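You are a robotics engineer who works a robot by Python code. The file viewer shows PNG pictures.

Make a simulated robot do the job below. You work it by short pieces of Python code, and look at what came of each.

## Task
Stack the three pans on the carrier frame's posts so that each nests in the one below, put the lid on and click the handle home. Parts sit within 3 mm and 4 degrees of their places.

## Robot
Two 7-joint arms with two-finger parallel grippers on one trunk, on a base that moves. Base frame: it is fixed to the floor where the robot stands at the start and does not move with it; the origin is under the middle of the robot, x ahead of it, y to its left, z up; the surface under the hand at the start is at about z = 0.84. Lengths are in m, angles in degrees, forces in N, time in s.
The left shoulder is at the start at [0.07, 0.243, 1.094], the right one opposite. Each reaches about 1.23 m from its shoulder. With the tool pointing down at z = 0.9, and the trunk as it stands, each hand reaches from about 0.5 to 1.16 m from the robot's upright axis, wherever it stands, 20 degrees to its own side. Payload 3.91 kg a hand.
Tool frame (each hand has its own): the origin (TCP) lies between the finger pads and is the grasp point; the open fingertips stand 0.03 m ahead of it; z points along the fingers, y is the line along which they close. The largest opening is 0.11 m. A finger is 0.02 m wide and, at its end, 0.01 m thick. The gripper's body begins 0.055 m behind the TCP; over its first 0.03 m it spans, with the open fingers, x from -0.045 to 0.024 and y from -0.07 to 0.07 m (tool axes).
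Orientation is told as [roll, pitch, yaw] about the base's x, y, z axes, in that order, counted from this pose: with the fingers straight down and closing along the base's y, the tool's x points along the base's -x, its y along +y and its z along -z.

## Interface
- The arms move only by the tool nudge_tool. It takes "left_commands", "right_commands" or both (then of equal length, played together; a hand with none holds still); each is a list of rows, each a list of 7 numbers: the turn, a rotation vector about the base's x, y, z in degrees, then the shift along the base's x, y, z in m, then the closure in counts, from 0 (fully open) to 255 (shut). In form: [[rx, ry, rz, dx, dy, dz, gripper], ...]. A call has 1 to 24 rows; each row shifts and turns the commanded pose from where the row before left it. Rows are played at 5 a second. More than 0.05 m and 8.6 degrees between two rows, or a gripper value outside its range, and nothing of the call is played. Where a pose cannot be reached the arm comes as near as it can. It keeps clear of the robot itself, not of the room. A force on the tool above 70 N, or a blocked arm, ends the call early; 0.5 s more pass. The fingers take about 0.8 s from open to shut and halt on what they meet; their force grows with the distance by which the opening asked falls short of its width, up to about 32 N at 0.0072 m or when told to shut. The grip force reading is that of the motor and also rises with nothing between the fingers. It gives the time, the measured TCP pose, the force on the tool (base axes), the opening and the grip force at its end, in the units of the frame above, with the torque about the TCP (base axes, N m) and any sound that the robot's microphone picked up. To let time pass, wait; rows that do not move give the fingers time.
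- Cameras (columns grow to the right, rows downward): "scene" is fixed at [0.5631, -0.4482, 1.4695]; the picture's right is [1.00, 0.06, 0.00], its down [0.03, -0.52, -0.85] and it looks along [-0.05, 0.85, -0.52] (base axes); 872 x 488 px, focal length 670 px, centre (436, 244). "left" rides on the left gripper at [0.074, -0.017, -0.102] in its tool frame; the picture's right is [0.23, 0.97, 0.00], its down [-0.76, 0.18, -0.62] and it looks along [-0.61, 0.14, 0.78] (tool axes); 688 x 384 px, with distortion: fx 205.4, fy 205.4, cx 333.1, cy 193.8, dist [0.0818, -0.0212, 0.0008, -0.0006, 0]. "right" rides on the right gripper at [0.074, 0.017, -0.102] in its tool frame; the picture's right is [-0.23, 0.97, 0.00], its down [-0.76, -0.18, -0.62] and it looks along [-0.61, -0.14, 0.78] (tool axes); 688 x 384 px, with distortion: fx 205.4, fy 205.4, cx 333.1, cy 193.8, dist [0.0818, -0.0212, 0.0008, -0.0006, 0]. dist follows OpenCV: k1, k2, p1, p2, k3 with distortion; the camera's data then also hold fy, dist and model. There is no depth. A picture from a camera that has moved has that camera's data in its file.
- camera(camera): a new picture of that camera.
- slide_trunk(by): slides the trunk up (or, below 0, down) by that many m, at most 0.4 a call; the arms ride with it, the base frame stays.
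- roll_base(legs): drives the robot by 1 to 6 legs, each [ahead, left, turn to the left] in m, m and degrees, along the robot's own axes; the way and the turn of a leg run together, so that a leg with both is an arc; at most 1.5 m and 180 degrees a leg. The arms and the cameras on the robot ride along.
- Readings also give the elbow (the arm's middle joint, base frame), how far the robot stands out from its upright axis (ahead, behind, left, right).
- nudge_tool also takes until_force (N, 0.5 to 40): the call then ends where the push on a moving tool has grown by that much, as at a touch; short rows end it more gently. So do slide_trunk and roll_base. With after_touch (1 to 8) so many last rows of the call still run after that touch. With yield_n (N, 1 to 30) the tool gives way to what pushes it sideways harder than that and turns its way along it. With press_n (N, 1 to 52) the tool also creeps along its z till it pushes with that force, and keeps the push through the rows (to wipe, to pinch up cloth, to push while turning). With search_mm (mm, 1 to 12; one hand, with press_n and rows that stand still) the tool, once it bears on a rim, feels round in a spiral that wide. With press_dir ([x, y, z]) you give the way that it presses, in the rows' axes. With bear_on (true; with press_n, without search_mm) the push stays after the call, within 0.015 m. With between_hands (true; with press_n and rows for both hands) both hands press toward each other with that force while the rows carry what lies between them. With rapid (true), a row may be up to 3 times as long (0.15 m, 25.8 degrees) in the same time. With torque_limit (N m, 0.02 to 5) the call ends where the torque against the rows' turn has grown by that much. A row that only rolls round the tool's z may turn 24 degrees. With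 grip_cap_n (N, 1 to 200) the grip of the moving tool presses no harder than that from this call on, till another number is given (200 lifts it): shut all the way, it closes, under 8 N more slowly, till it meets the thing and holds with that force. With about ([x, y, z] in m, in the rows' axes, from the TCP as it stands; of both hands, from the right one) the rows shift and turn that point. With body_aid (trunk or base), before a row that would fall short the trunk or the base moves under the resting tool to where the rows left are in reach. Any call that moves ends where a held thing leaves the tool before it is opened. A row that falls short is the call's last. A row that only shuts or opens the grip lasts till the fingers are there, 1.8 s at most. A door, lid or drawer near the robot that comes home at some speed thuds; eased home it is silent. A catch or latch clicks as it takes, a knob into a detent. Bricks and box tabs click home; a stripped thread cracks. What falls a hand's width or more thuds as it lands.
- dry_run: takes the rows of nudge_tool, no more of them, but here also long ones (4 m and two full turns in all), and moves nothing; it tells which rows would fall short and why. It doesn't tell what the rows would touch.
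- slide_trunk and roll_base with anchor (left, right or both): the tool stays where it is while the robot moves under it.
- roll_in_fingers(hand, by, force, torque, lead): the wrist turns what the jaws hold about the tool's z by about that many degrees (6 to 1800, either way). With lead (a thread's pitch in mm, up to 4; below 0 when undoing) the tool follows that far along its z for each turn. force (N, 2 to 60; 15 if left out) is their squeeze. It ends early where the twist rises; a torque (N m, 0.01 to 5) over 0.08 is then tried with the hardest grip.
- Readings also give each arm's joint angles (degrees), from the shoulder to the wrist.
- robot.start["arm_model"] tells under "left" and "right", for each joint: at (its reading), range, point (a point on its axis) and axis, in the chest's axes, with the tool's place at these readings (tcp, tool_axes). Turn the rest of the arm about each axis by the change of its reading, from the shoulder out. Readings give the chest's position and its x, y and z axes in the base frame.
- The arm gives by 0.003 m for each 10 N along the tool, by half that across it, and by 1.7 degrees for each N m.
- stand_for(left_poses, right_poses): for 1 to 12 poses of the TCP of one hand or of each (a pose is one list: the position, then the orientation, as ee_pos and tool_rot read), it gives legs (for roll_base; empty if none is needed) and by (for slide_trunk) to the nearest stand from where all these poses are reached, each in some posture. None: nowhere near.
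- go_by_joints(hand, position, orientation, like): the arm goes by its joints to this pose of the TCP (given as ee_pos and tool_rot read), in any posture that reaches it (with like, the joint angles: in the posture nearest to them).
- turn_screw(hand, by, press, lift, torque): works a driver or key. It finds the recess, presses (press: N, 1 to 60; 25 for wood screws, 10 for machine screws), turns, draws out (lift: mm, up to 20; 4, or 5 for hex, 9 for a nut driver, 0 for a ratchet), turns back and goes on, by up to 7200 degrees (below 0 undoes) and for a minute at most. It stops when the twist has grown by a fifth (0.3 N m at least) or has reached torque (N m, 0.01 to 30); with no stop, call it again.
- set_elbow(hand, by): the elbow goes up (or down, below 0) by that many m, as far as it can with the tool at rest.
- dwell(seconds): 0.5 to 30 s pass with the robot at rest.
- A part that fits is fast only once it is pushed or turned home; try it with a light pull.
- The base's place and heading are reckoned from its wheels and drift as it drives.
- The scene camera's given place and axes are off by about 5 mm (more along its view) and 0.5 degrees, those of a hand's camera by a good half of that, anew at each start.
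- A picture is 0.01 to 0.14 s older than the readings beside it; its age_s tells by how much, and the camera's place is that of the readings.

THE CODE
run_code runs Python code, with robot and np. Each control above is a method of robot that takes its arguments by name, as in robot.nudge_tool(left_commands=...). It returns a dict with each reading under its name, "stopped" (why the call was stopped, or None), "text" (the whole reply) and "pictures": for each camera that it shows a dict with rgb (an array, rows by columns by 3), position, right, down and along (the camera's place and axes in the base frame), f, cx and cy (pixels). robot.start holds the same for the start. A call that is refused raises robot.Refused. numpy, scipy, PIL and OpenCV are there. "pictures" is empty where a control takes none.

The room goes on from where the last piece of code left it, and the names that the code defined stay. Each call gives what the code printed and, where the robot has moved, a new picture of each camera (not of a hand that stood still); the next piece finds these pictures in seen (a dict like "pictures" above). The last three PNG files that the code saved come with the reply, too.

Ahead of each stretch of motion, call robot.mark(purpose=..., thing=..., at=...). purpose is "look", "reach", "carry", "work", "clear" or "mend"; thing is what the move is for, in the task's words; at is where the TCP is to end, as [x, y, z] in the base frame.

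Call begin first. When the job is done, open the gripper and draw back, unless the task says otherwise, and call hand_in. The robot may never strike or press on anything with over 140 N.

Request:
begin()

```text
The code runs in /workdir/runs/start0.
clock: 0.0
left_ee_pos: [0.4683, 0.6402, 1.1052]
left_tool_rot: [0.0, 0.1, 0.0]
left_ft_force: [0.8, -0.7, -0.2]
left_torque: [0.02, -0.03, -0.03]
left_opening: 0.1099
left_finger_force: 0.1
left_joint angles: [-62.7, 82.1, 90.8, 119.4, 100.8, -115.7, 23.9]
left_elbow: [0.036, 0.7842, 1.0776]
right_ee_pos: [0.7386, 0.0026, 1.1837]
right_tool_rot: [-0.2, 0.1, -0.1]
right_ft_force: [-1.3, 0.0, 0.6]
right_torque: [-0.02, -0.01, 0.01]
right_opening: 0.1101
right_finger_force: 0.1
right_joint angles: [95.7, 23.2, -66.0, 95.0, -82.1, 115.2, -105.4]
right_elbow: [0.5764, -0.4228, 1.1599]
trunk travel left (down, up): [-0.539, 0.401]
robot x, y, heading: [-0.0029, 0.0006, 0.3]
stands out: [0.796, 0.27, 0.865, 0.512]
chest position: [0.0082, 0.0047, 1.0933]
chest axes: [[1.0, 0.0, -0.0075], [0.0, 1.0, -0.0039], [0.0075, 0.0039, 1.0]]
at 0 s; pictures: scene, right, left
```

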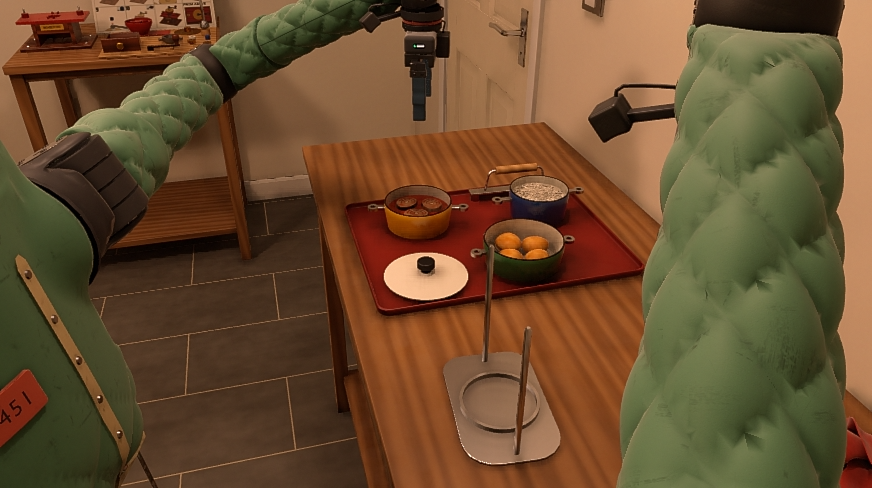

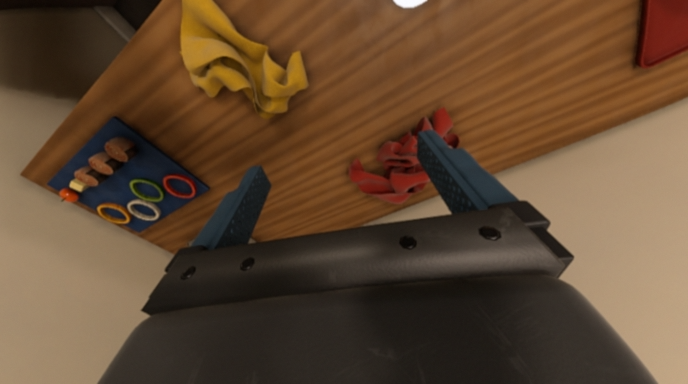

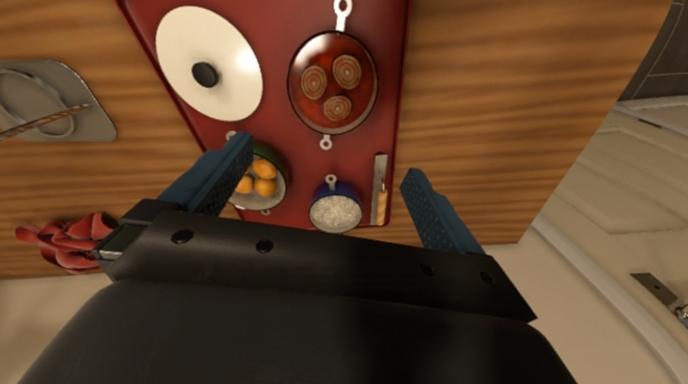

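```python
import cv2, os, json
from PIL import Image
print(os.getcwd())
st=robot.start
print(st.keys())
for k,v in st['pictures'].items():
    print(k,{a:(b if a!='rgb' else b.shape) for a,b in v.items()})
print(st['arm_model'])
def crop(p,x0,y0,x1,y1,s,name):
    im=Image.fromarray(p['rgb'] if isinstance(p,dict) else p).crop((x0,y0,x1,y1)).resize((int((x1-x0)*s),int((y1-y0)*s)),Image.LANCZOS)
    im.save(name)
P0=st['pictures']
crop(P0['scene'],340,140,660,320,4.5,'a.png')
crop(P0['scene'],410,230,590,480,5,'b.png')
crop(P0['left'],140,0,440,250,4.5,'c.png')
```

```text
/workdir/runs/start0
dict_keys(['stopped', 'text', 'clock', 'left_ee_pos', 'left_tool_rot', 'left_ft_force', 'left_torque', 'left_opening', 'left_finger_force', 'left_joint angles', 'left_elbow', 'right_ee_pos', 'right_tool_rot', 'right_ft_force', 'right_torque', 'right_opening', 'right_finger_force', 'right_joint angles', 'right_elbow', 'trunk travel left (down, up)', 'robot x, y, heading', 'stands out', 'chest position', 'chest axes', 'pictures', 'arm_model'])
scene {'position': array([ 0.5631, -0.4482,  1.4695]), 'right': array([0.998 , 0.0632, 0.    ]), 'down': array([ 0.033 , -0.5207, -0.8531]), 'along': array([-0.0539,  0.8514, -0.5217]), 'f': 670.4, 'cx': 436.0, 'cy': 244.0, 'age_s': 0.097, 'rgb': (488, 872, 3)}
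right {'position': array([0.6668, 0.0207, 1.2856]), 'right': array([ 2.265e-01,  9.740e-01, -1.000e-04]), 'down': array([ 0.7625, -0.1772,  0.6223]), 'along': array([ 0.6061, -0.141 , -0.7828]), 'f': 205.4, 'cx': 333.1, 'cy': 193.8, 'fy': 205.4, 'dist': array([ 0.0818, -0.0212,  0.0008, -0.0006,  0.    ]), 'model': 'radial', 'age_s': 0.113, 'rgb': (384, 688, 3)}
left {'position': array([0.3936, 0.6225, 1.2074]), 'right': array([-0.2267,  0.974 ,  0.    ]), 'down': array([0.7616, 0.1773, 0.6232]), 'along': array([ 0.607 ,  0.1414, -0.7821]), 'f': 205.4, 'cx': 333.1, 'cy': 193.8, 'fy': 205.4, 'dist': array([ 0.0818, -0.0212,  0.0008, -0.0006,  0.    ]), 'model': 'radial', 'age_s': 0.113, 'rgb': (384, 688, 3)}
{'left': {'at': [-62.66, 82.12, 90.76, 119.36, 100.81, -115.68, 23.87], 'range': [[-66.0, 170.0], [-23.0, 147.0], [-147.0, 147.0], [2.0, 144.0], [-164.0, 164.0], [-115.0, 115.0], [-172.0, 172.0]], 'point': [[0.0618, 0.1516, 0.0018], [0.0618, 0.2382, 0.0021], [0.0421, 0.3989, -0.0076], [0.0285, 0.779, -0.0127], [0.1711, 0.7548, 0.0646], [0.4487, 0.6299, 0.2148], [0.4495, 0.6303, 0.1598]], 'axis': [[0.0, -1.0, -0.0039], [0.4659, 0.0035, -0.8848], [0.1214, -0.9908, 0.06], [0.4775, 0.0053, -0.8786], [-0.8179, 0.3679, -0.4423], [-0.4048, -0.9143, -0.012], [-0.014, -0.007, 0.9999]], 'slides': [False, False, False, False, False, False, False], 'tcp': [0.4514, 0.6312, 0.0248], 'tool_axes': [[-0.9999, 0.0002, -0.014], [0.0001, 1.0, 0.007], [0.014, 0.007, -0.9999]]}, 'right': {'at': [95.68, 23.24, -66.03, 95.0, -82.14, 115.25, -105.42], 'range': [[-66.0, 170.0], [-23.0, 147.0], [-147.0, 147.0], [2.0, 144.0], [-164.0, 164.0], [-115.0, 115.0], [-172.0, 172.0]], 'point': [[0.0618, -0.1602, 0.0006], [0.0618, -0.2468, 0.0002], [0.2101, -0.3109, 0.0158], [0.5677, -0.4293, 0.0688], [0.6399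, -0.3024, 0.1434], [0.7195, -0.0074, 0.2912], [0.7203, -0.007, 0.2362]], 'axis': [[0.0, -1.0, -0.0039], [0.1064, 0.0039, -0.9943], [0.9136, -0.395, 0.0962], [-0.2566, -0.3769, 0.89], [0.2345, 0.8691, 0.4356], [-0.9639, 0.2659, -0.0118], [0.014, 0.0066, -0.9999]], 'slides': [False, False, False, False, False, False, False], 'tcp': [0.7222, -0.0061, 0.1013], 'tool_axes': [[-0.9999, 0.0001, -0.014], [0.0, 1.0, 0.0066], [0.014, 0.0066, -0.9999]]}}
at 0 s; pictures: a.png, b.png, c.png
```

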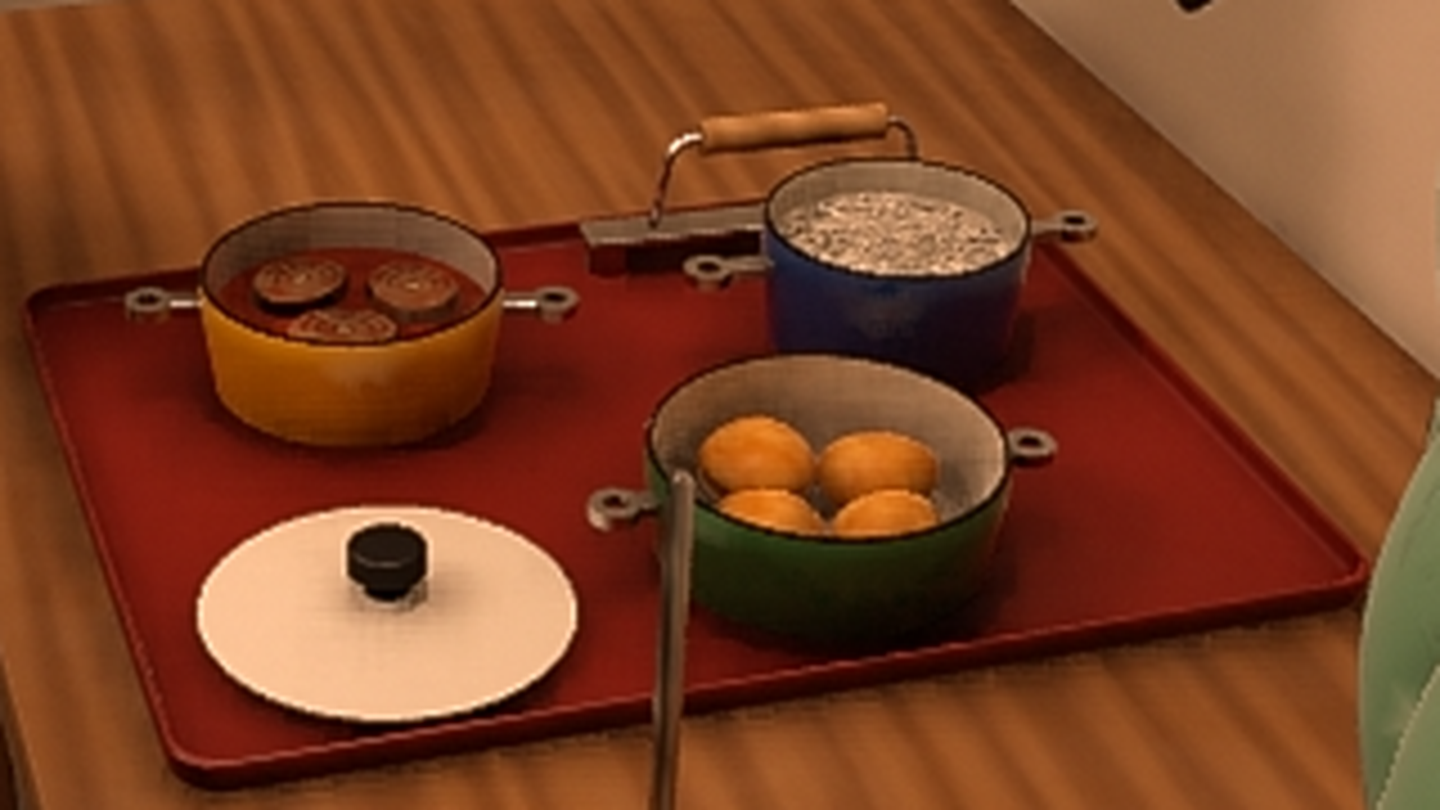

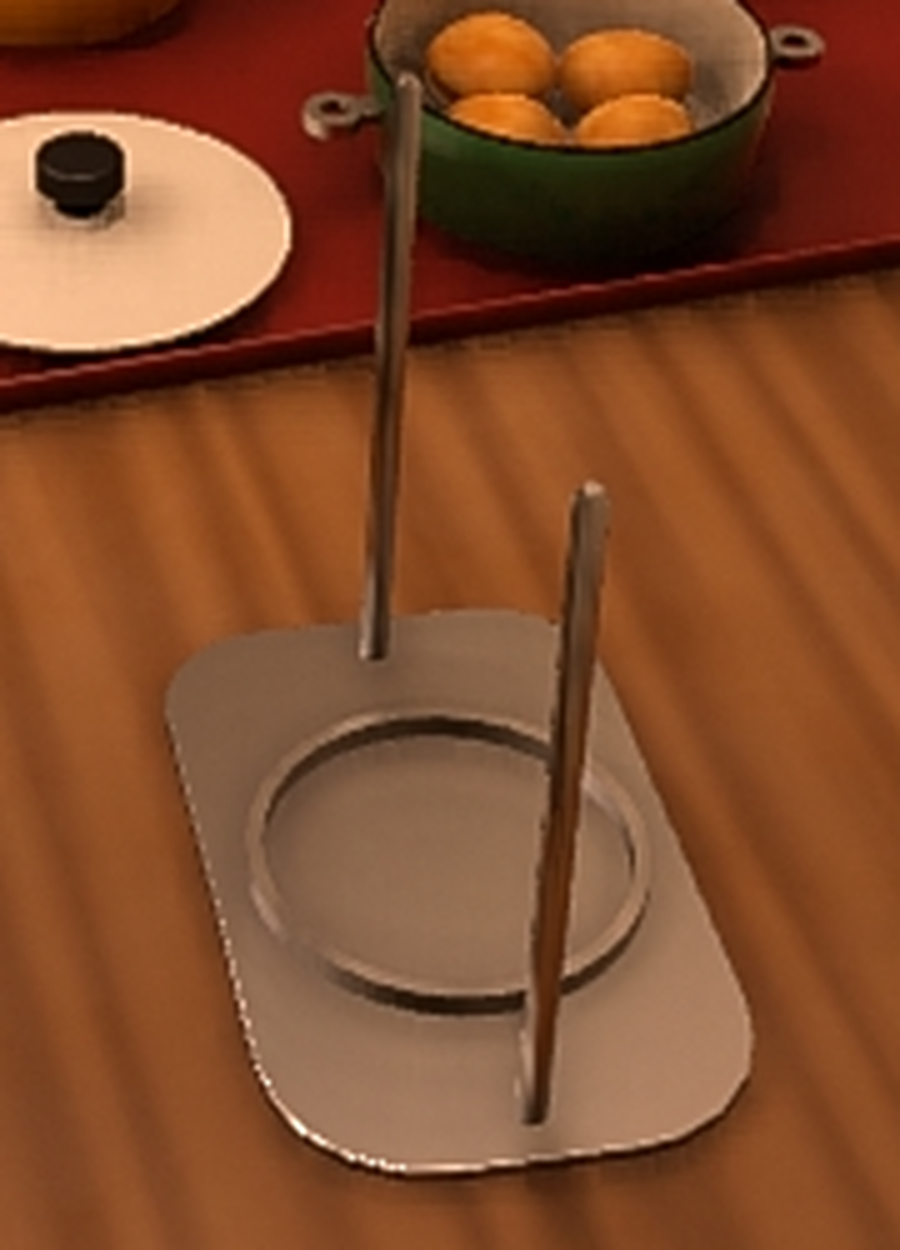

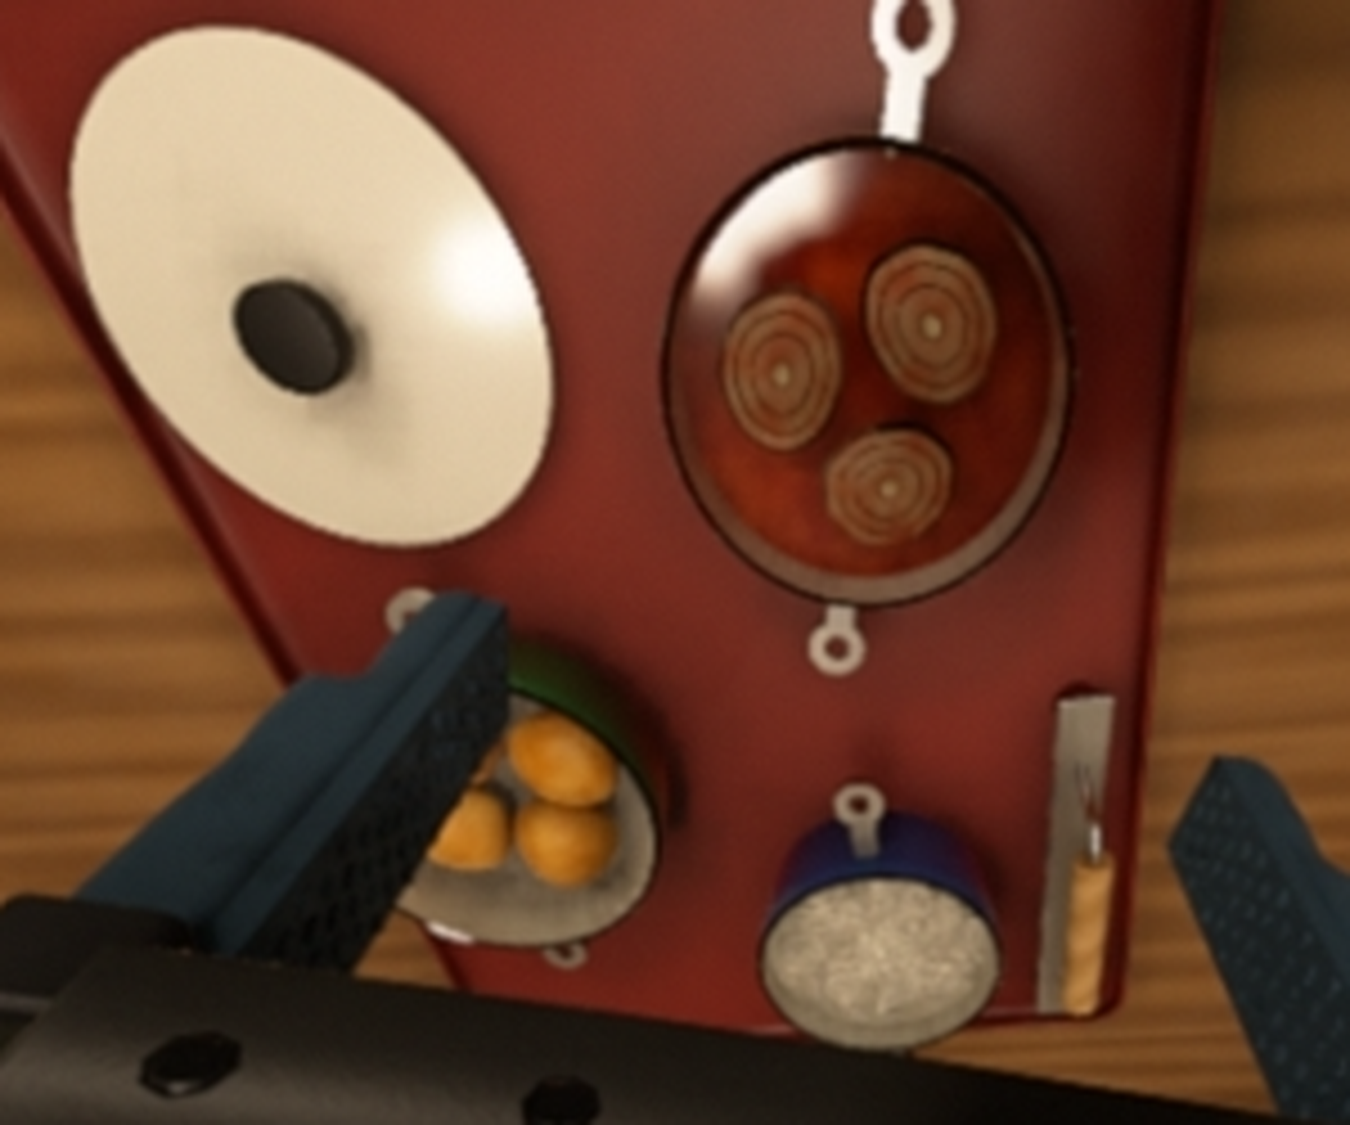

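```python
from scipy.spatial.transform import Rotation as Rot
from scipy.optimize import least_squares
np.set_printoptions(precision=4,suppress=True,linewidth=160)
def camR(p): 
    R=np.array([p['right'],p['down'],p['along']]).T
    U,_,Vt=np.linalg.svd(R); return U@Vt
def K(p): return np.array([[p['f'],0,p['cx']],[0,p.get('fy',p['f']),p['cy']],[0,0,1.]])
def ray(p,uv):
    uv=np.array(uv,float).reshape(-1,1,2)
    d=p.get('dist',None)
    n=cv2.undistortPointsIter(uv,K(p),np.zeros(5) if d is None else np.array(d,float),None,None,(cv2.TERM_CRITERIA_COUNT|cv2.TERM_CRITERIA_EPS,100,1e-10)).reshape(-1,2)
    v=np.c_[n,np.ones(len(n))]@camR(p).T
    v/=np.linalg.norm(v,axis=1)[:,None]
    return v if len(v)>1 else v[0]
def proj(p,X):
    X=np.array(X,float); one=X.ndim==1
    c=(X.reshape(-1,3)-p['position'])@camR(p)
    x=c[:,0]/c[:,2];y=c[:,1]/c[:,2]
    d=p.get('dist',None)
    if d is not None:
        r2=x*x+y*y; k=1+d[0]*r2+d[1]*r2*r2+d[4]*r2**3
        x,y=x*k+2*d[2]*x*y+d[3]*(r2+2*x*x), y*k+d[2]*(r2+2*y*y)+2*d[3]*x*y
    o=np.c_[p['f']*x+p['cx'],p.get('fy',p['f'])*y+p['cy']]
    return o[0] if one else o
def onz(p,uv,z):
    v=ray(p,uv); 
    if v.ndim==1: return p['position']+v*(z-p['position'][2])/v[2]
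    return p['position']+v*((z-p['position'][2])/v[:,2])[:,None]
def tri(*a):
    A=np.zeros((3,3));b=np.zeros(3);L=[]
    for p,uv in a:
        v=ray(p,uv);M=np.eye(3)-np.outer(v,v);A+=M;b+=M@p['position'];L.append((M,p['position']))
    X=np.linalg.solve(A,b)
    return X,np.array([np.linalg.norm(M@(X-o)) for M,o in L])
S=P0['scene'];L0=P0['left']
a=lambda x,y:(340+x/4.5-.5,140+y/4.5-.5)
b=lambda x,y:(410+x/5-.5,230+y/5-.5)
c=lambda x,y:(140+x/4.5-.5,0+y/4.5-.5)
for n,u,v in [('Y eye1',a(148,300),c(912,15)),('Y eye2',a(555,297),c(837,648)),('B eye1',a(707,266),c(858,805)),('G eye1',a(613,503),c(412,612)),('G eye2',a(1032,442),c(565,950)),('knob',a(387,545),c(288,337)),('bar c1',a(580,222),c(1115,697)),('bar c2',a(590,245),c(1058,700)),('wood',a(700,135),c(1093,860))]:
    print(n,tri((S,u),(L0,v)))
for n,u in [('post1',b(373,655)),('post2',b(535,1117)),('ringL',b(250,850)),('ringR',b(650,865))]:
    print(n,onz(S,u,0.843))
crop(L0,0,30,140,170,8,'a.png')
crop(P0['right'],340,0,480,60,8,'b.png')
```

```text
Y eye1 (array([0.3764, 0.6289, 0.8864]), array([0.0015, 0.0015]))
Y eye2 (array([0.5428, 0.6442, 0.8848]), array([0.0008, 0.0008]))
B eye1 (array([0.6056, 0.6663, 0.89  ]), array([0.0001, 0.0001]))
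G eye1 (array([0.568 , 0.4925, 0.8808]), array([0.0014, 0.0014]))
G eye2 (array([0.7275, 0.5491, 0.8794]), array([0.0005, 0.0005]))
knob (array([0.4876, 0.4637, 0.8782]), array([0.0007, 0.0007]))
bar c1 (array([0.5506, 0.7633, 0.8591]), array([0.0013, 0.0013]))
bar c2 (array([0.5561, 0.7402, 0.8599]), array([0.0007, 0.0007]))
wood (array([0.6029, 0.766 , 0.9024]), array([0.0007, 0.0007]))
post1 [0.585  0.2676 0.843 ]
post2 [0.6237 0.1061 0.843 ]
ringL [0.5533 0.1898 0.843 ]
ringR [0.6566 0.191  0.843 ]
at 0 s; pictures: a.png, b.png
```

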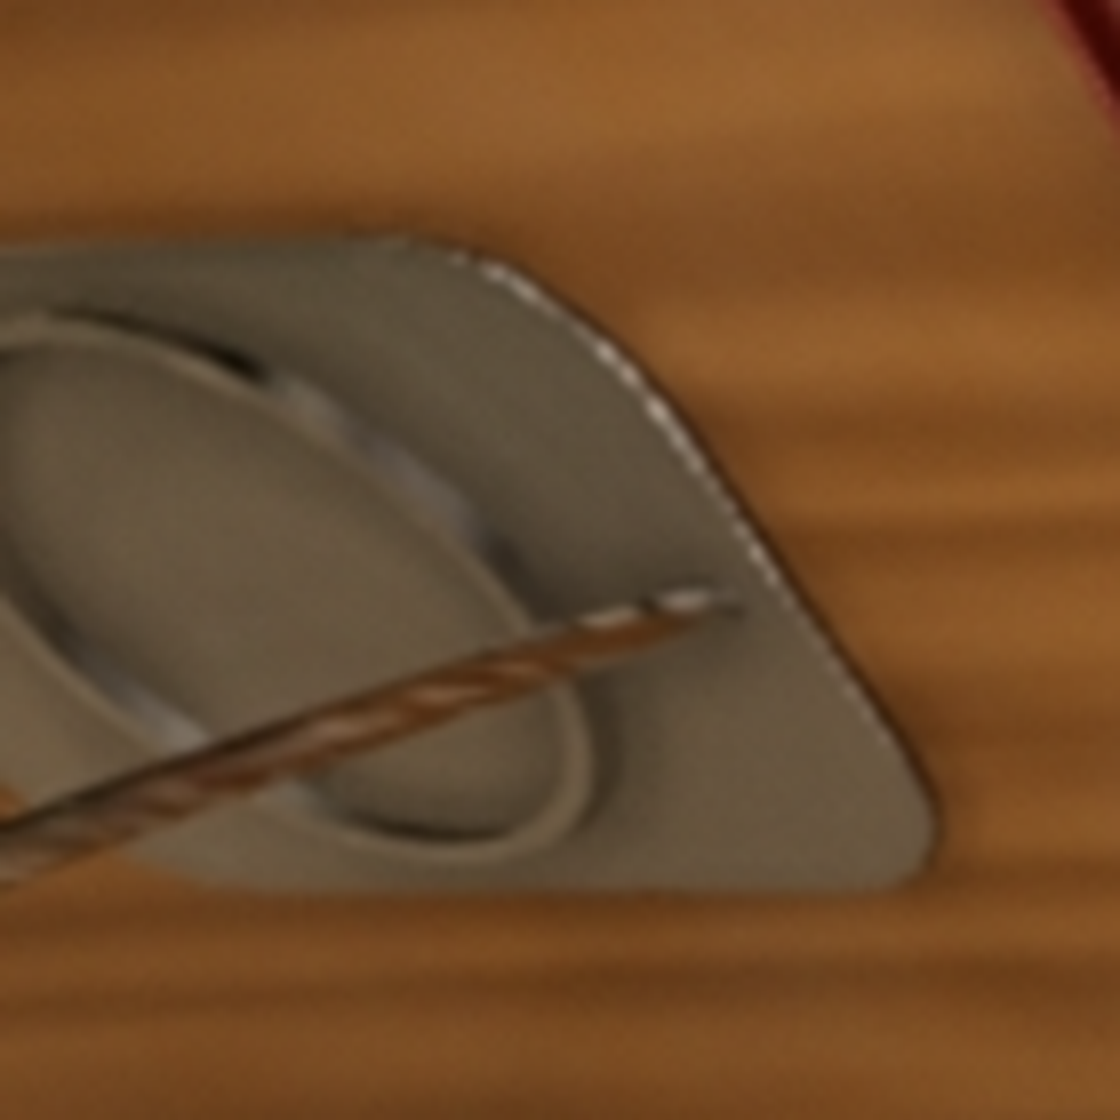

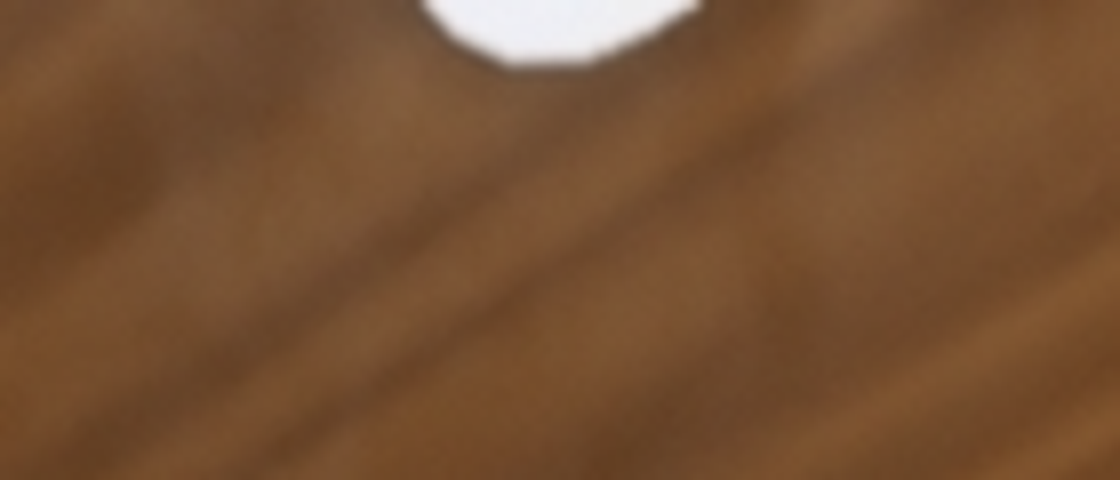

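```python
from scipy.ndimage import map_coordinates, gaussian_filter
def circ(c,r,n=72,R=np.eye(3)):
    t=np.linspace(0,2*np.pi,n,endpoint=False)
    return np.array(c)+r*np.c_[np.cos(t),np.sin(t),0*t]@R.T
def fitc(obs,x0,zfix=None):
    def f(x):
        out=[]
        for p,uv in obs:
            z=x[2] if zfix is None else zfix
            C=proj(p,circ([x[0],x[1],z],x[3],720))
            for q in uv:
                d=np.linalg.norm(C-q,axis=1);i=d.argmin()
                t=C[(i+1)%720]-C[i-1];t/=np.linalg.norm(t)
                out.append((q[0]-C[i,0])*t[1]-(q[1]-C[i,1])*t[0])
        return np.array(out)
    r=least_squares(f,x0,diff_step=1e-4,loss='soft_l1',f_scale=.5)
    if zfix is not None:r.x[2]=zfix
    return r.x,np.sqrt(np.mean(r.fun**2))
def show(p,box,s,name,curves=(),pts=()):
    x0,y0,x1,y1=box
    im=np.array(Image.fromarray(p['rgb']).crop(box).resize((int((x1-x0)*s),int((y1-y0)*s)),Image.BICUBIC))
    for C in curves:
        for q in proj(p,np.array(C).reshape(-1,3)):
            if np.abs(q).max()<1e4: cv2.circle(im,(int((q[0]+.5-x0)*s),int((q[1]+.5-y0)*s)),1,(0,255,255),-1)
    for q in pts:
        cv2.circle(im,(int((q[0]+.5-x0)*s),int((q[1]+.5-y0)*s)),2,(0,255,0),-1)
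    Image.fromarray(im).save(name)
A=lambda l:[a(*q) for q in l];B=lambda l:[b(*q) for q in l];Cc=lambda l:[c(*q) for q in l]
Y=fitc([(S,A([(200,275),(502,272),(350,202),(350,345),(250,325),(450,327),(250,220),(450,221)])),(L0,Cc([(664,370),(1072,360),(870,141),(870,605),(720,530),(1020,520)]))],[.46,.636,.9,.06]);print('Y',Y)
Bl=fitc([(S,A([(765,215),(1031,220),(895,158),(900,278),(810,261),(990,260)])),(L0,Cc([(760,960),(1000,965),(880,876),(880,1052)]))],[.68,.69,.9,.055]);print('B',Bl)
G=fitc([(S,A([(647,435),(1011,450),(825,354),(835,541),(730,520),(950,513),(700,378),(950,379)])),(L0,Cc([(660,850),(520,945),(530,692),(610,750),(620,920)]))],[.65,.52,.9,.065]);print('G',G)
Li=fitc([(S,A([(197,610),(578,612),(385,506),(390,721),(250,685),(520,688)])),(L0,Cc([(72,200),(220,26),(553,390),(410,547),(200,452),(450,150)]))],[.487,.463,.85,.065]);print('lid',Li)
d=lambda x,y:(x/8-.5,30+y/8-.5)
Ri=fitc([(S,B([(256,845),(642,865),(440,716),(460,990),(320,950),(320,750)])),(L0,[d(50,330),d(578,750),d(450,852),d(300,420),d(200,745),d(480,590)])],[.605,.19,.85,.05]);print('ring',Ri)
print(tri((S,b(373,655)),(L0,d(720,603))))
show(S,(340,140,660,480),3.5,'a.png',[circ(x[0][:3],x[0][3]) for x in (Y,Bl,G,Li,Ri)])
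show(L0,(0,0,440,250),3.5,'b.png',[circ(x[0][:3],x[0][3]) for x in (Y,Bl,G,Li,Ri)])
```

```text
Y (array([0.4591, 0.6369, 0.8983, 0.0606]), np.float64(0.5834806587604044))
B (array([0.6847, 0.6944, 0.9019, 0.0554]), np.float64(0.4716780640111069))
G (array([0.6484, 0.5216, 0.8931, 0.0672]), np.float64(0.7401915604141738))
lid (array([0.4883, 0.4637, 0.8516, 0.0696]), np.float64(0.22061333212388945))
ring (array([0.6049, 0.1877, 0.8492, 0.049 ]), np.float64(0.8669073545190046))
(array([0.586 , 0.2681, 0.843 ]), array([0.0011, 0.0011]))
at 0 s; pictures: a.png, b.png
```

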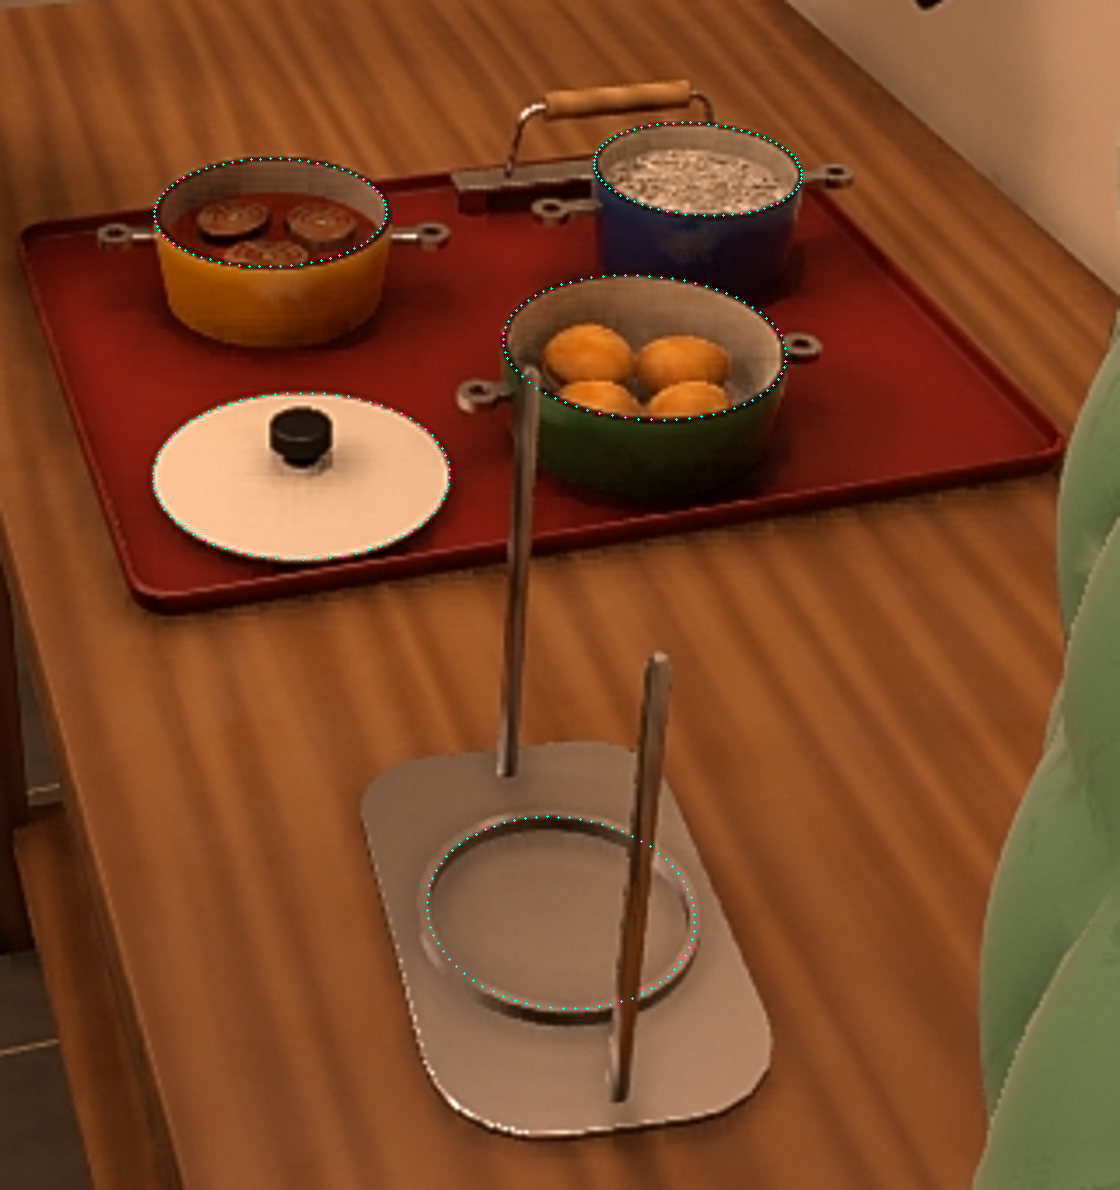

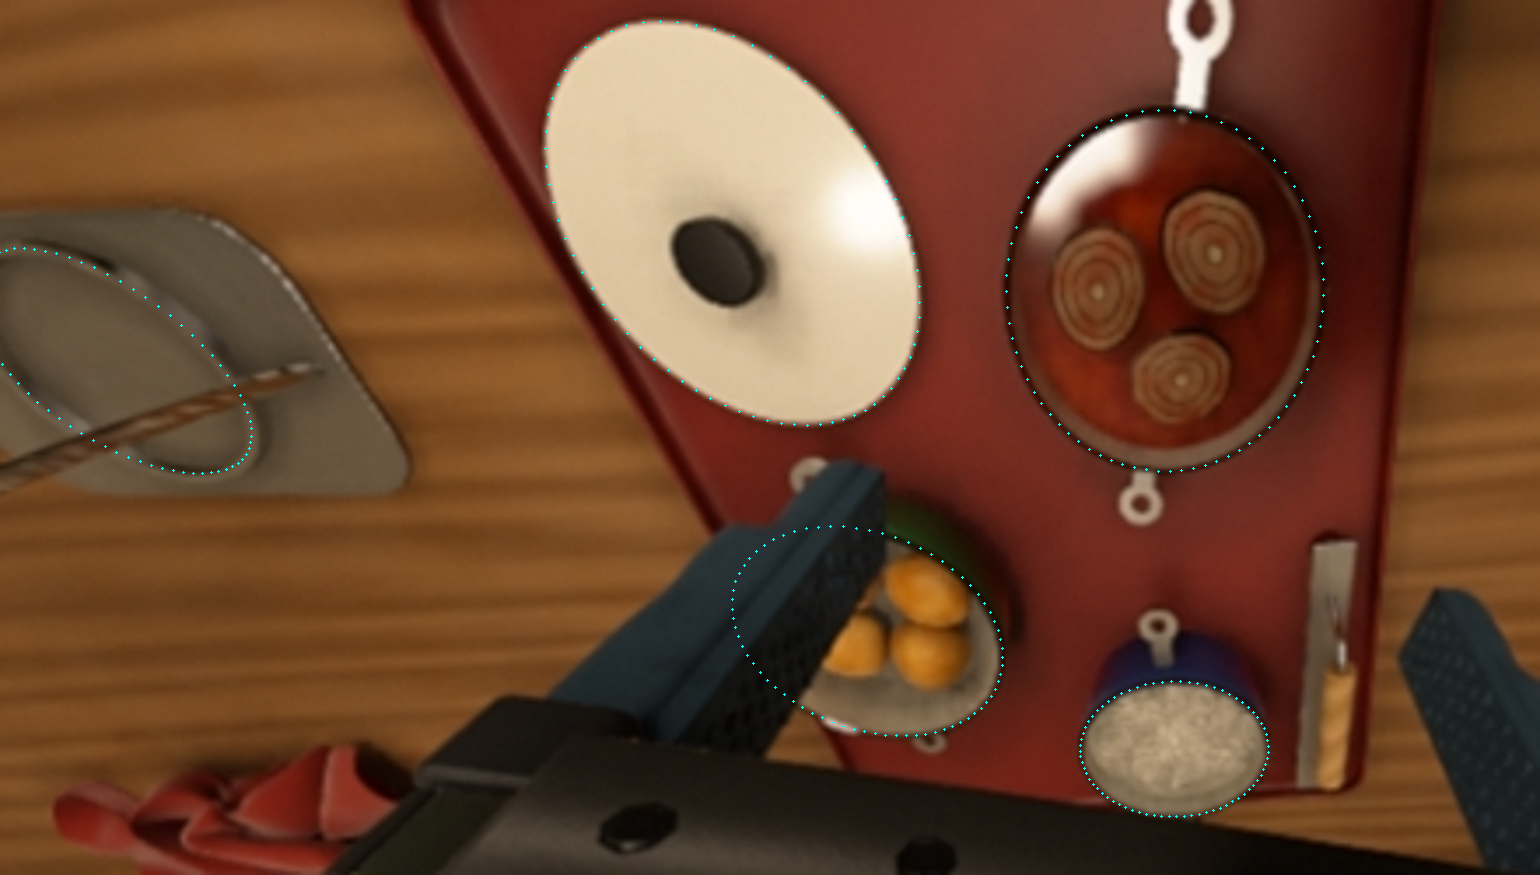

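```python
def onvert(p,uv,xy):
    v=ray(p,uv);o=p['position'];t=np.dot(np.array(xy)[:2]-o[:2],v[:2])/np.dot(v[:2],v[:2]);return o+t*v
print(onvert(S,b(408,72),[.585,.2676]),onvert(S,b(592,482),[.6237,.1061]))
print('B eye2',onz(S,a(1073,220),0.889))
cs=[]
for x in (Y,Bl,G):
    x=x[0]
    cs+= [circ([x[0],x[1],z],x[3]+.0005,90) for z in (x[2],0.85)]
cs+=[circ([*Bl[0][:2],Bl[0][2]-.016],.053),circ([*Y[0][:2],Y[0][2]-.021],.058)]
show(S,(360,160,590,300),6.5,'a.png',cs)
im=S['rgb'][150:300,360:600].astype(float)/255
Image.fromarray((im**0.55*255).astype('uint8')).resize((1560,975),Image.BICUBIC).save('b.png')
R0=np.diag([-1.,1,-1])
def Rtool(rpy): return Rot.from_euler('xyz',rpy,degrees=True).as_matrix()@R0
def rpy_of(R): return Rot.from_matrix(R@R0).as_euler('xyz',degrees=True)
def u(deg): return np.array([np.cos(np.radians(deg)),np.sin(np.radians(deg)),0])
def longrows(p,R,wps):
    rows=[]
    for q,rp,g in wps:
        R2=Rtool(rp);rows.append([*Rot.from_matrix(R2@R.T).as_rotvec(degrees=True),*(np.array(q)-p),g]);p=np.array(q);R=R2
    return [[float(v) for v in r] for r in rows]
p0=np.array(st['left_ee_pos']);Rs=Rtool(st['left_tool_rot'])
F=np.array([.6045,.187,0])
gb=np.array([*Bl[0][:2],0])-0.055*u(109.6)
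Z=lambda p,z:np.array([p[0],p[1],z])
for yaw in(-76.5,103.5):
    gf=F-0.055*u(yaw+90)
    r=robot.dry_run(left_commands=longrows(p0,Rs,[(Z(gb,1.0),[0,0,19.6],180),(Z(gb,.918),[0,0,19.6],180),(Z(gb,1.05),[0,0,19.6],255),(Z(gf,1.13),[0,0,yaw],255),(Z(gf,.92),[0,0,yaw],255)]))
    print(yaw,r['text'])
```

```text
[0.5866 0.2675 1.0337] [0.6236 0.1061 1.0339]
B eye2 [0.7622 0.7206 0.889 ]
-76.5 every row is in reach
103.5 every row is in reach
at 0 s; pictures: scene, a.png, b.png
```

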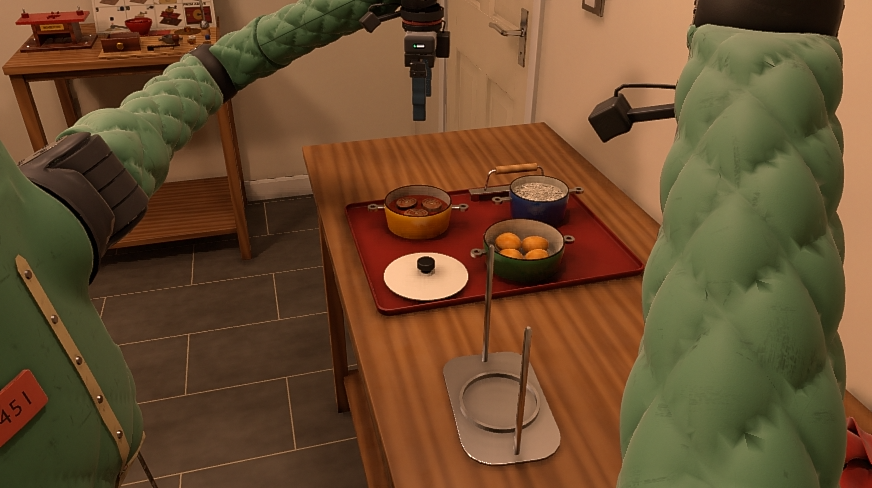

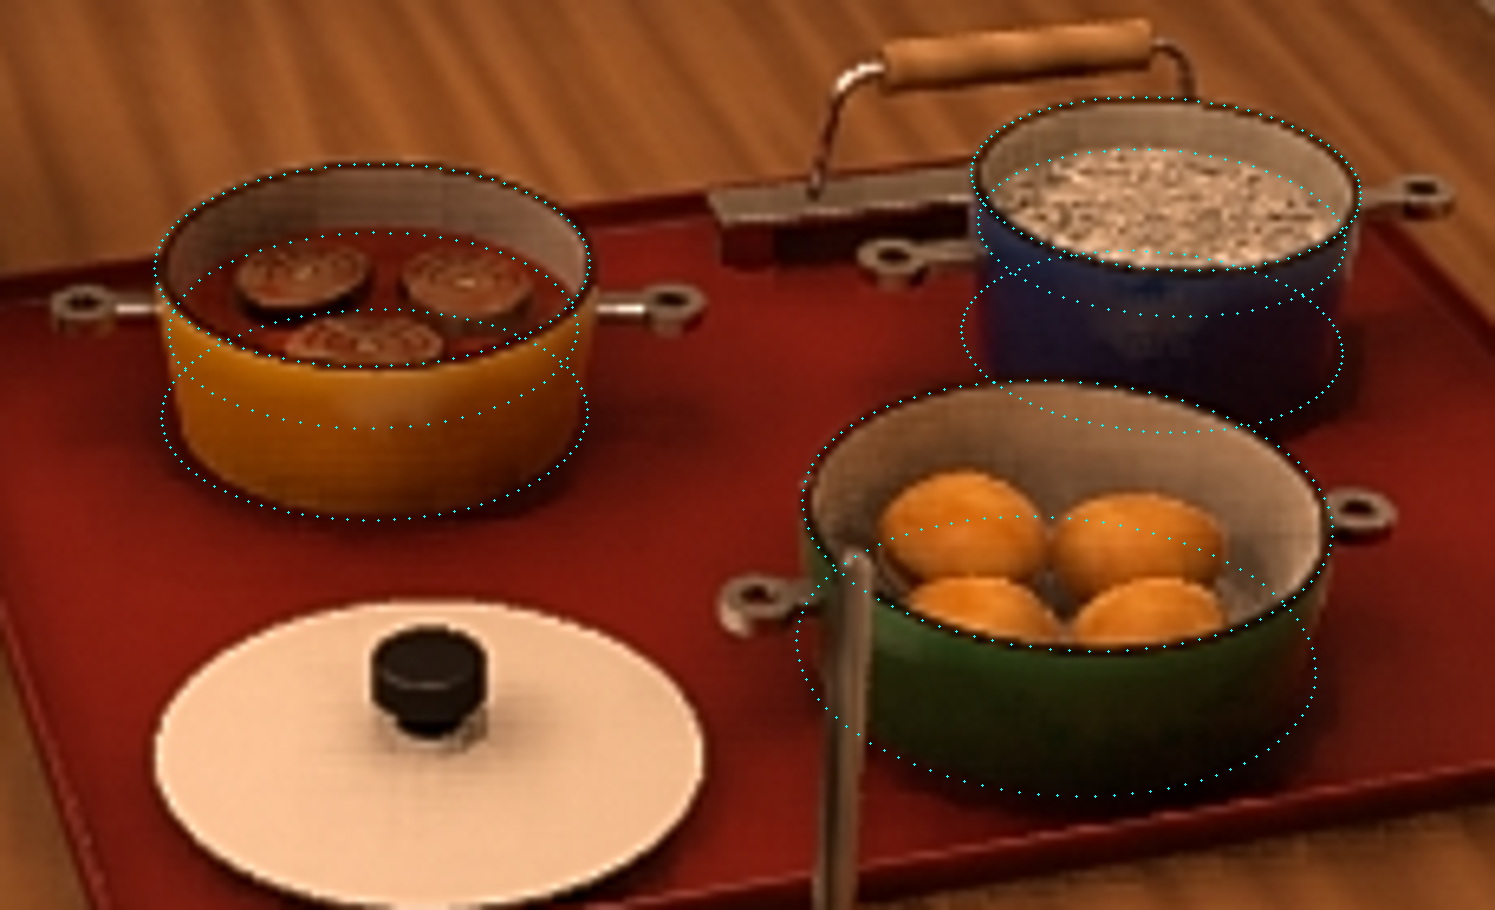

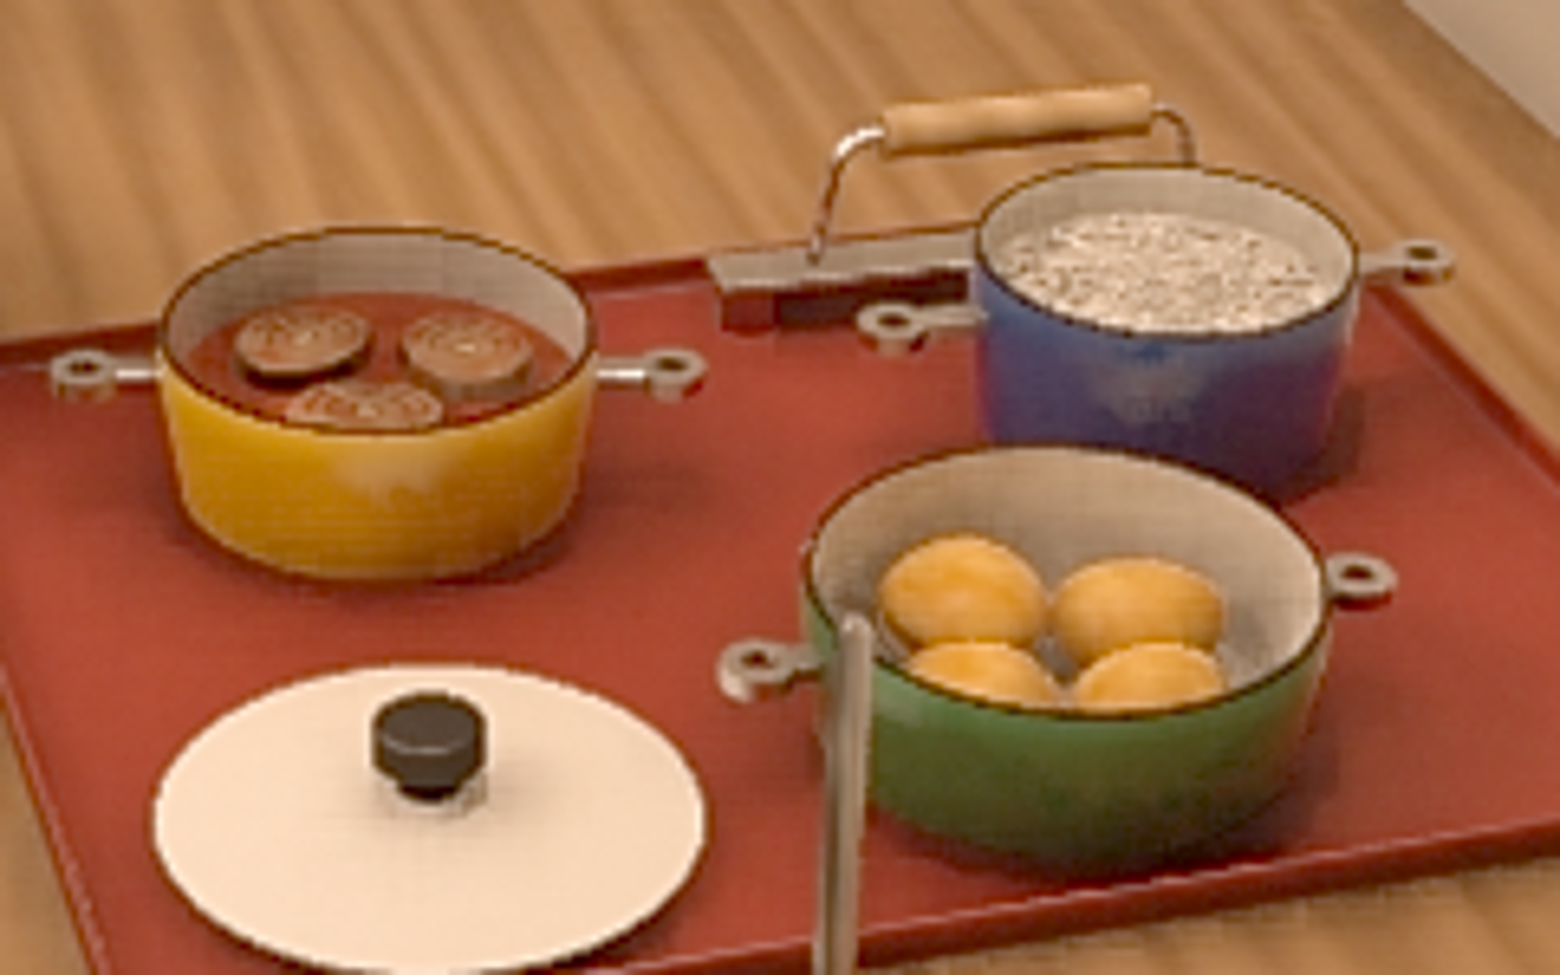

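```python
from scipy.interpolate import PchipInterpolator
last=st
LOG=[]
def pose(r=None):
    r=r or last
    return np.array(r['left_ee_pos']),np.array(r['left_tool_rot'])
def gcount(w): return float(np.clip(255*(1-w/0.11),0,255))
cur_g=0.
def path_rows(wps,step=0.04,rstep=7.0,n=None,start=None,round_=0.06,ease=True):
    # wps: (pos,rpy,grip); a rounded polyline, eased at both ends
    p,rp=start if start is not None else pose()
    Q=np.array([[*p,*rp,cur_g]]+[[*w[0],*w[1],w[2]] for w in wps],float)
    seg=np.maximum(np.maximum(np.linalg.norm(np.diff(Q[:,:3],axis=0),axis=1)/step,np.linalg.norm(np.diff(Q[:,3:6],axis=0),axis=1)/rstep),1e-3)
    s=np.r_[0,np.cumsum(seg)]
    def lin(t): return np.array([np.interp(t,s,Q[:,k]) for k in range(7)])
    def at(t):
        for i in range(1,len(s)-1):
            h=min(round_/step,seg[i-1]*.5,seg[i]*.5)
            if abs(t-s[i])<h:
                w=(t-s[i]+h)/(2*h)
                return (1-w)**2*lin(s[i]-h)+2*w*(1-w)*Q[i]+w*w*lin(s[i]+h)
        return lin(t)
    if n is None: n=int(np.ceil(s[-1]+(2 if ease else 0)))
    v=np.minimum(np.minimum(np.arange(1,n+1),np.arange(n,0,-1)),3.) if ease else np.ones(n)
    T=np.r_[0,np.cumsum(v)]/v.sum()*s[-1]
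    X=np.array([at(t) for t in T])
    rows=[]
    for x0,x1 in zip(X[:-1],X[1:]):
        rv=Rot.from_matrix(Rtool(x1[3:6])@Rtool(x0[3:6]).T).as_rotvec(degrees=True)
        rows.append([float(v) for v in [*rv,*(x1[:3]-x0[:3]),np.clip(x1[6],0,255)]])
    return rows
def brief(r):
    for k in ('stopped','clock','left_ee_pos','left_tool_rot','left_ft_force','left_torque','left_opening','left_finger_force','left_joint angles','left_elbow'):
        print(k,r.get(k),end='; ')
    for k in r:
        if k not in st: print(k,r[k],end='; ')
    print()
def play(rows,**kw):
    global last,cur_g
    for i in range(0,len(rows),24):
        last=robot.nudge_tool(left_commands=rows[i:i+24],**kw);cur_g=rows[i:i+24][-1][6];LOG.append(last)
        if last['stopped']:break
    brief(last);return last
fl=lambda p:[float(v) for v in p]
gb=Z(Bl[0][:3]-0.0545*u(109.3),0.918)
pre=gb+0.055*np.array([0,0,1.])-0.0048*u(109.3)
rows=path_rows([(pre+[-.01,0,.06],[5,0,19.3],gcount(.034)),(pre,[5,0,19.3],gcount(.03))])
print(len(rows),robot.dry_run(left_commands=rows)['text'])
robot.mark(purpose='reach',thing='blue pan',at=fl(gb))
r=play(rows);print(pre);print(r['text'])
```

```text
10 every row is in reach
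stopped None; clock 3.2; left_ee_pos [0.7035, 0.6387, 0.9765]; left_tool_rot [4.9, 0.1, 19.2]; left_ft_force [-0.4, -0.1, 1.3]; left_torque [0.03, -0.04, 0.01]; left_opening 0.0301; left_finger_force 0.0; left_joint angles [-47.1, 106.3, 46.5, 98.4, 96.5, -89.6, 39.5]; left_elbow [0.2181, 0.7538, 1.193]; left joints allow a turn about the tool's z of [210.0, -130.0]; 
[0.7043 0.6384 0.973 ]
clock: 3.2
left_ee_pos: [0.7035, 0.6387, 0.9765]
left_tool_rot: [4.9, 0.1, 19.2]
left_ft_force: [-0.4, -0.1, 1.3]
left_torque: [0.03, -0.04, 0.01]
left_opening: 0.0301
left_finger_force: 0.0
left_joint angles: [-47.1, 106.3, 46.5, 98.4, 96.5, -89.6, 39.5]
left_elbow: [0.2181, 0.7538, 1.193]
right_ee_pos: [0.7383, 0.0027, 1.1837]
right_tool_rot: [-0.2, 0.1, -0.1]
right_ft_force: [0.7, -0.3, -0.3]
right_torque: [0.0, 0.02, -0.02]
right_opening: 0.1101
right_finger_force: 0.0
right_joint angles: [95.6, 23.2, -65.7, 95.2, -82.2, 115.6, -105.1]
right_elbow: [0.5764, -0.4247, 1.1603]
left joints allow a turn about the tool's z of: [210.0, -130.0]
trunk travel left (down, up): [-0.539, 0.401]
robot x, y, heading: [-0.0029, 0.0006, 0.3]
stands out: [0.796, 0.27, 0.844, 0.511]
chest position: [0.0105, 0.0037, 1.0931]
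chest axes: [[1.0, -0.0001, -0.0091], [0.0, 1.0, -0.0037], [0.0091, 0.0037, 1.0]]
at 3 s; pictures: scene, left
```

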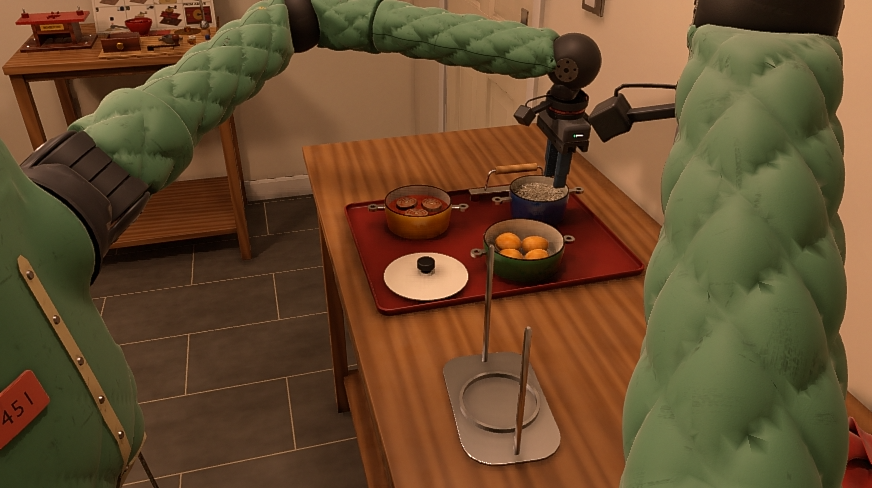

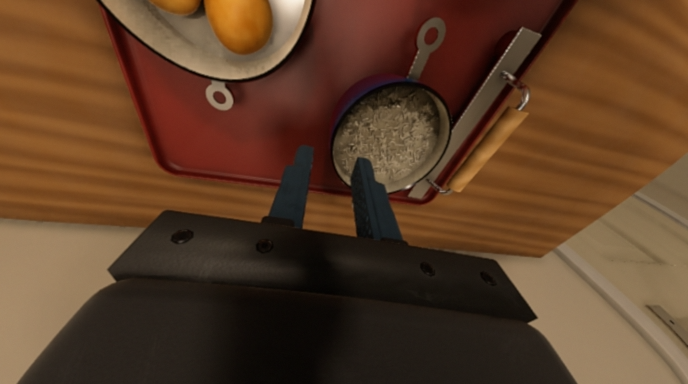

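```python
r=robot.camera(camera='left');print(r.keys());print(r['text'])
L1=r['pictures']['left'];print(L1['position'],seen['left']['position'],last['pictures'].keys())
S1=seen['scene']
show(L1,(290,0,560,215),5.5,'a.png',[circ(Bl[0][:3],Bl[0][3]),circ([0.6056,0.6663,0.89],.005,16)])
show(L1,(90,0,330,130),6,'b.png',[circ(G[0][:3],G[0][3]),circ([0.7275, 0.5491, 0.8794],.005,16)])
def toolpts(r,P):
    p,rp=pose(r);return p+np.array(P)@Rtool(rp).T
def fing(r):
    w=r['left_opening']/2
    return toolpts(r,[[x,s*(w+t),z] for x in(-.01,.01) for s in(-1,1) for t in (0,.01) for z in (.03,)])
show(S1,(500,100,620,230),9,'c.png',[fing(last)])
```

```text
dict_keys(['stopped', 'text', 'taken', 'pictures'])
taken
[0.6419 0.587  1.076 ] [0.6419 0.587  1.076 ] dict_keys([])
at 3 s; pictures: a.png, b.png, c.png
```

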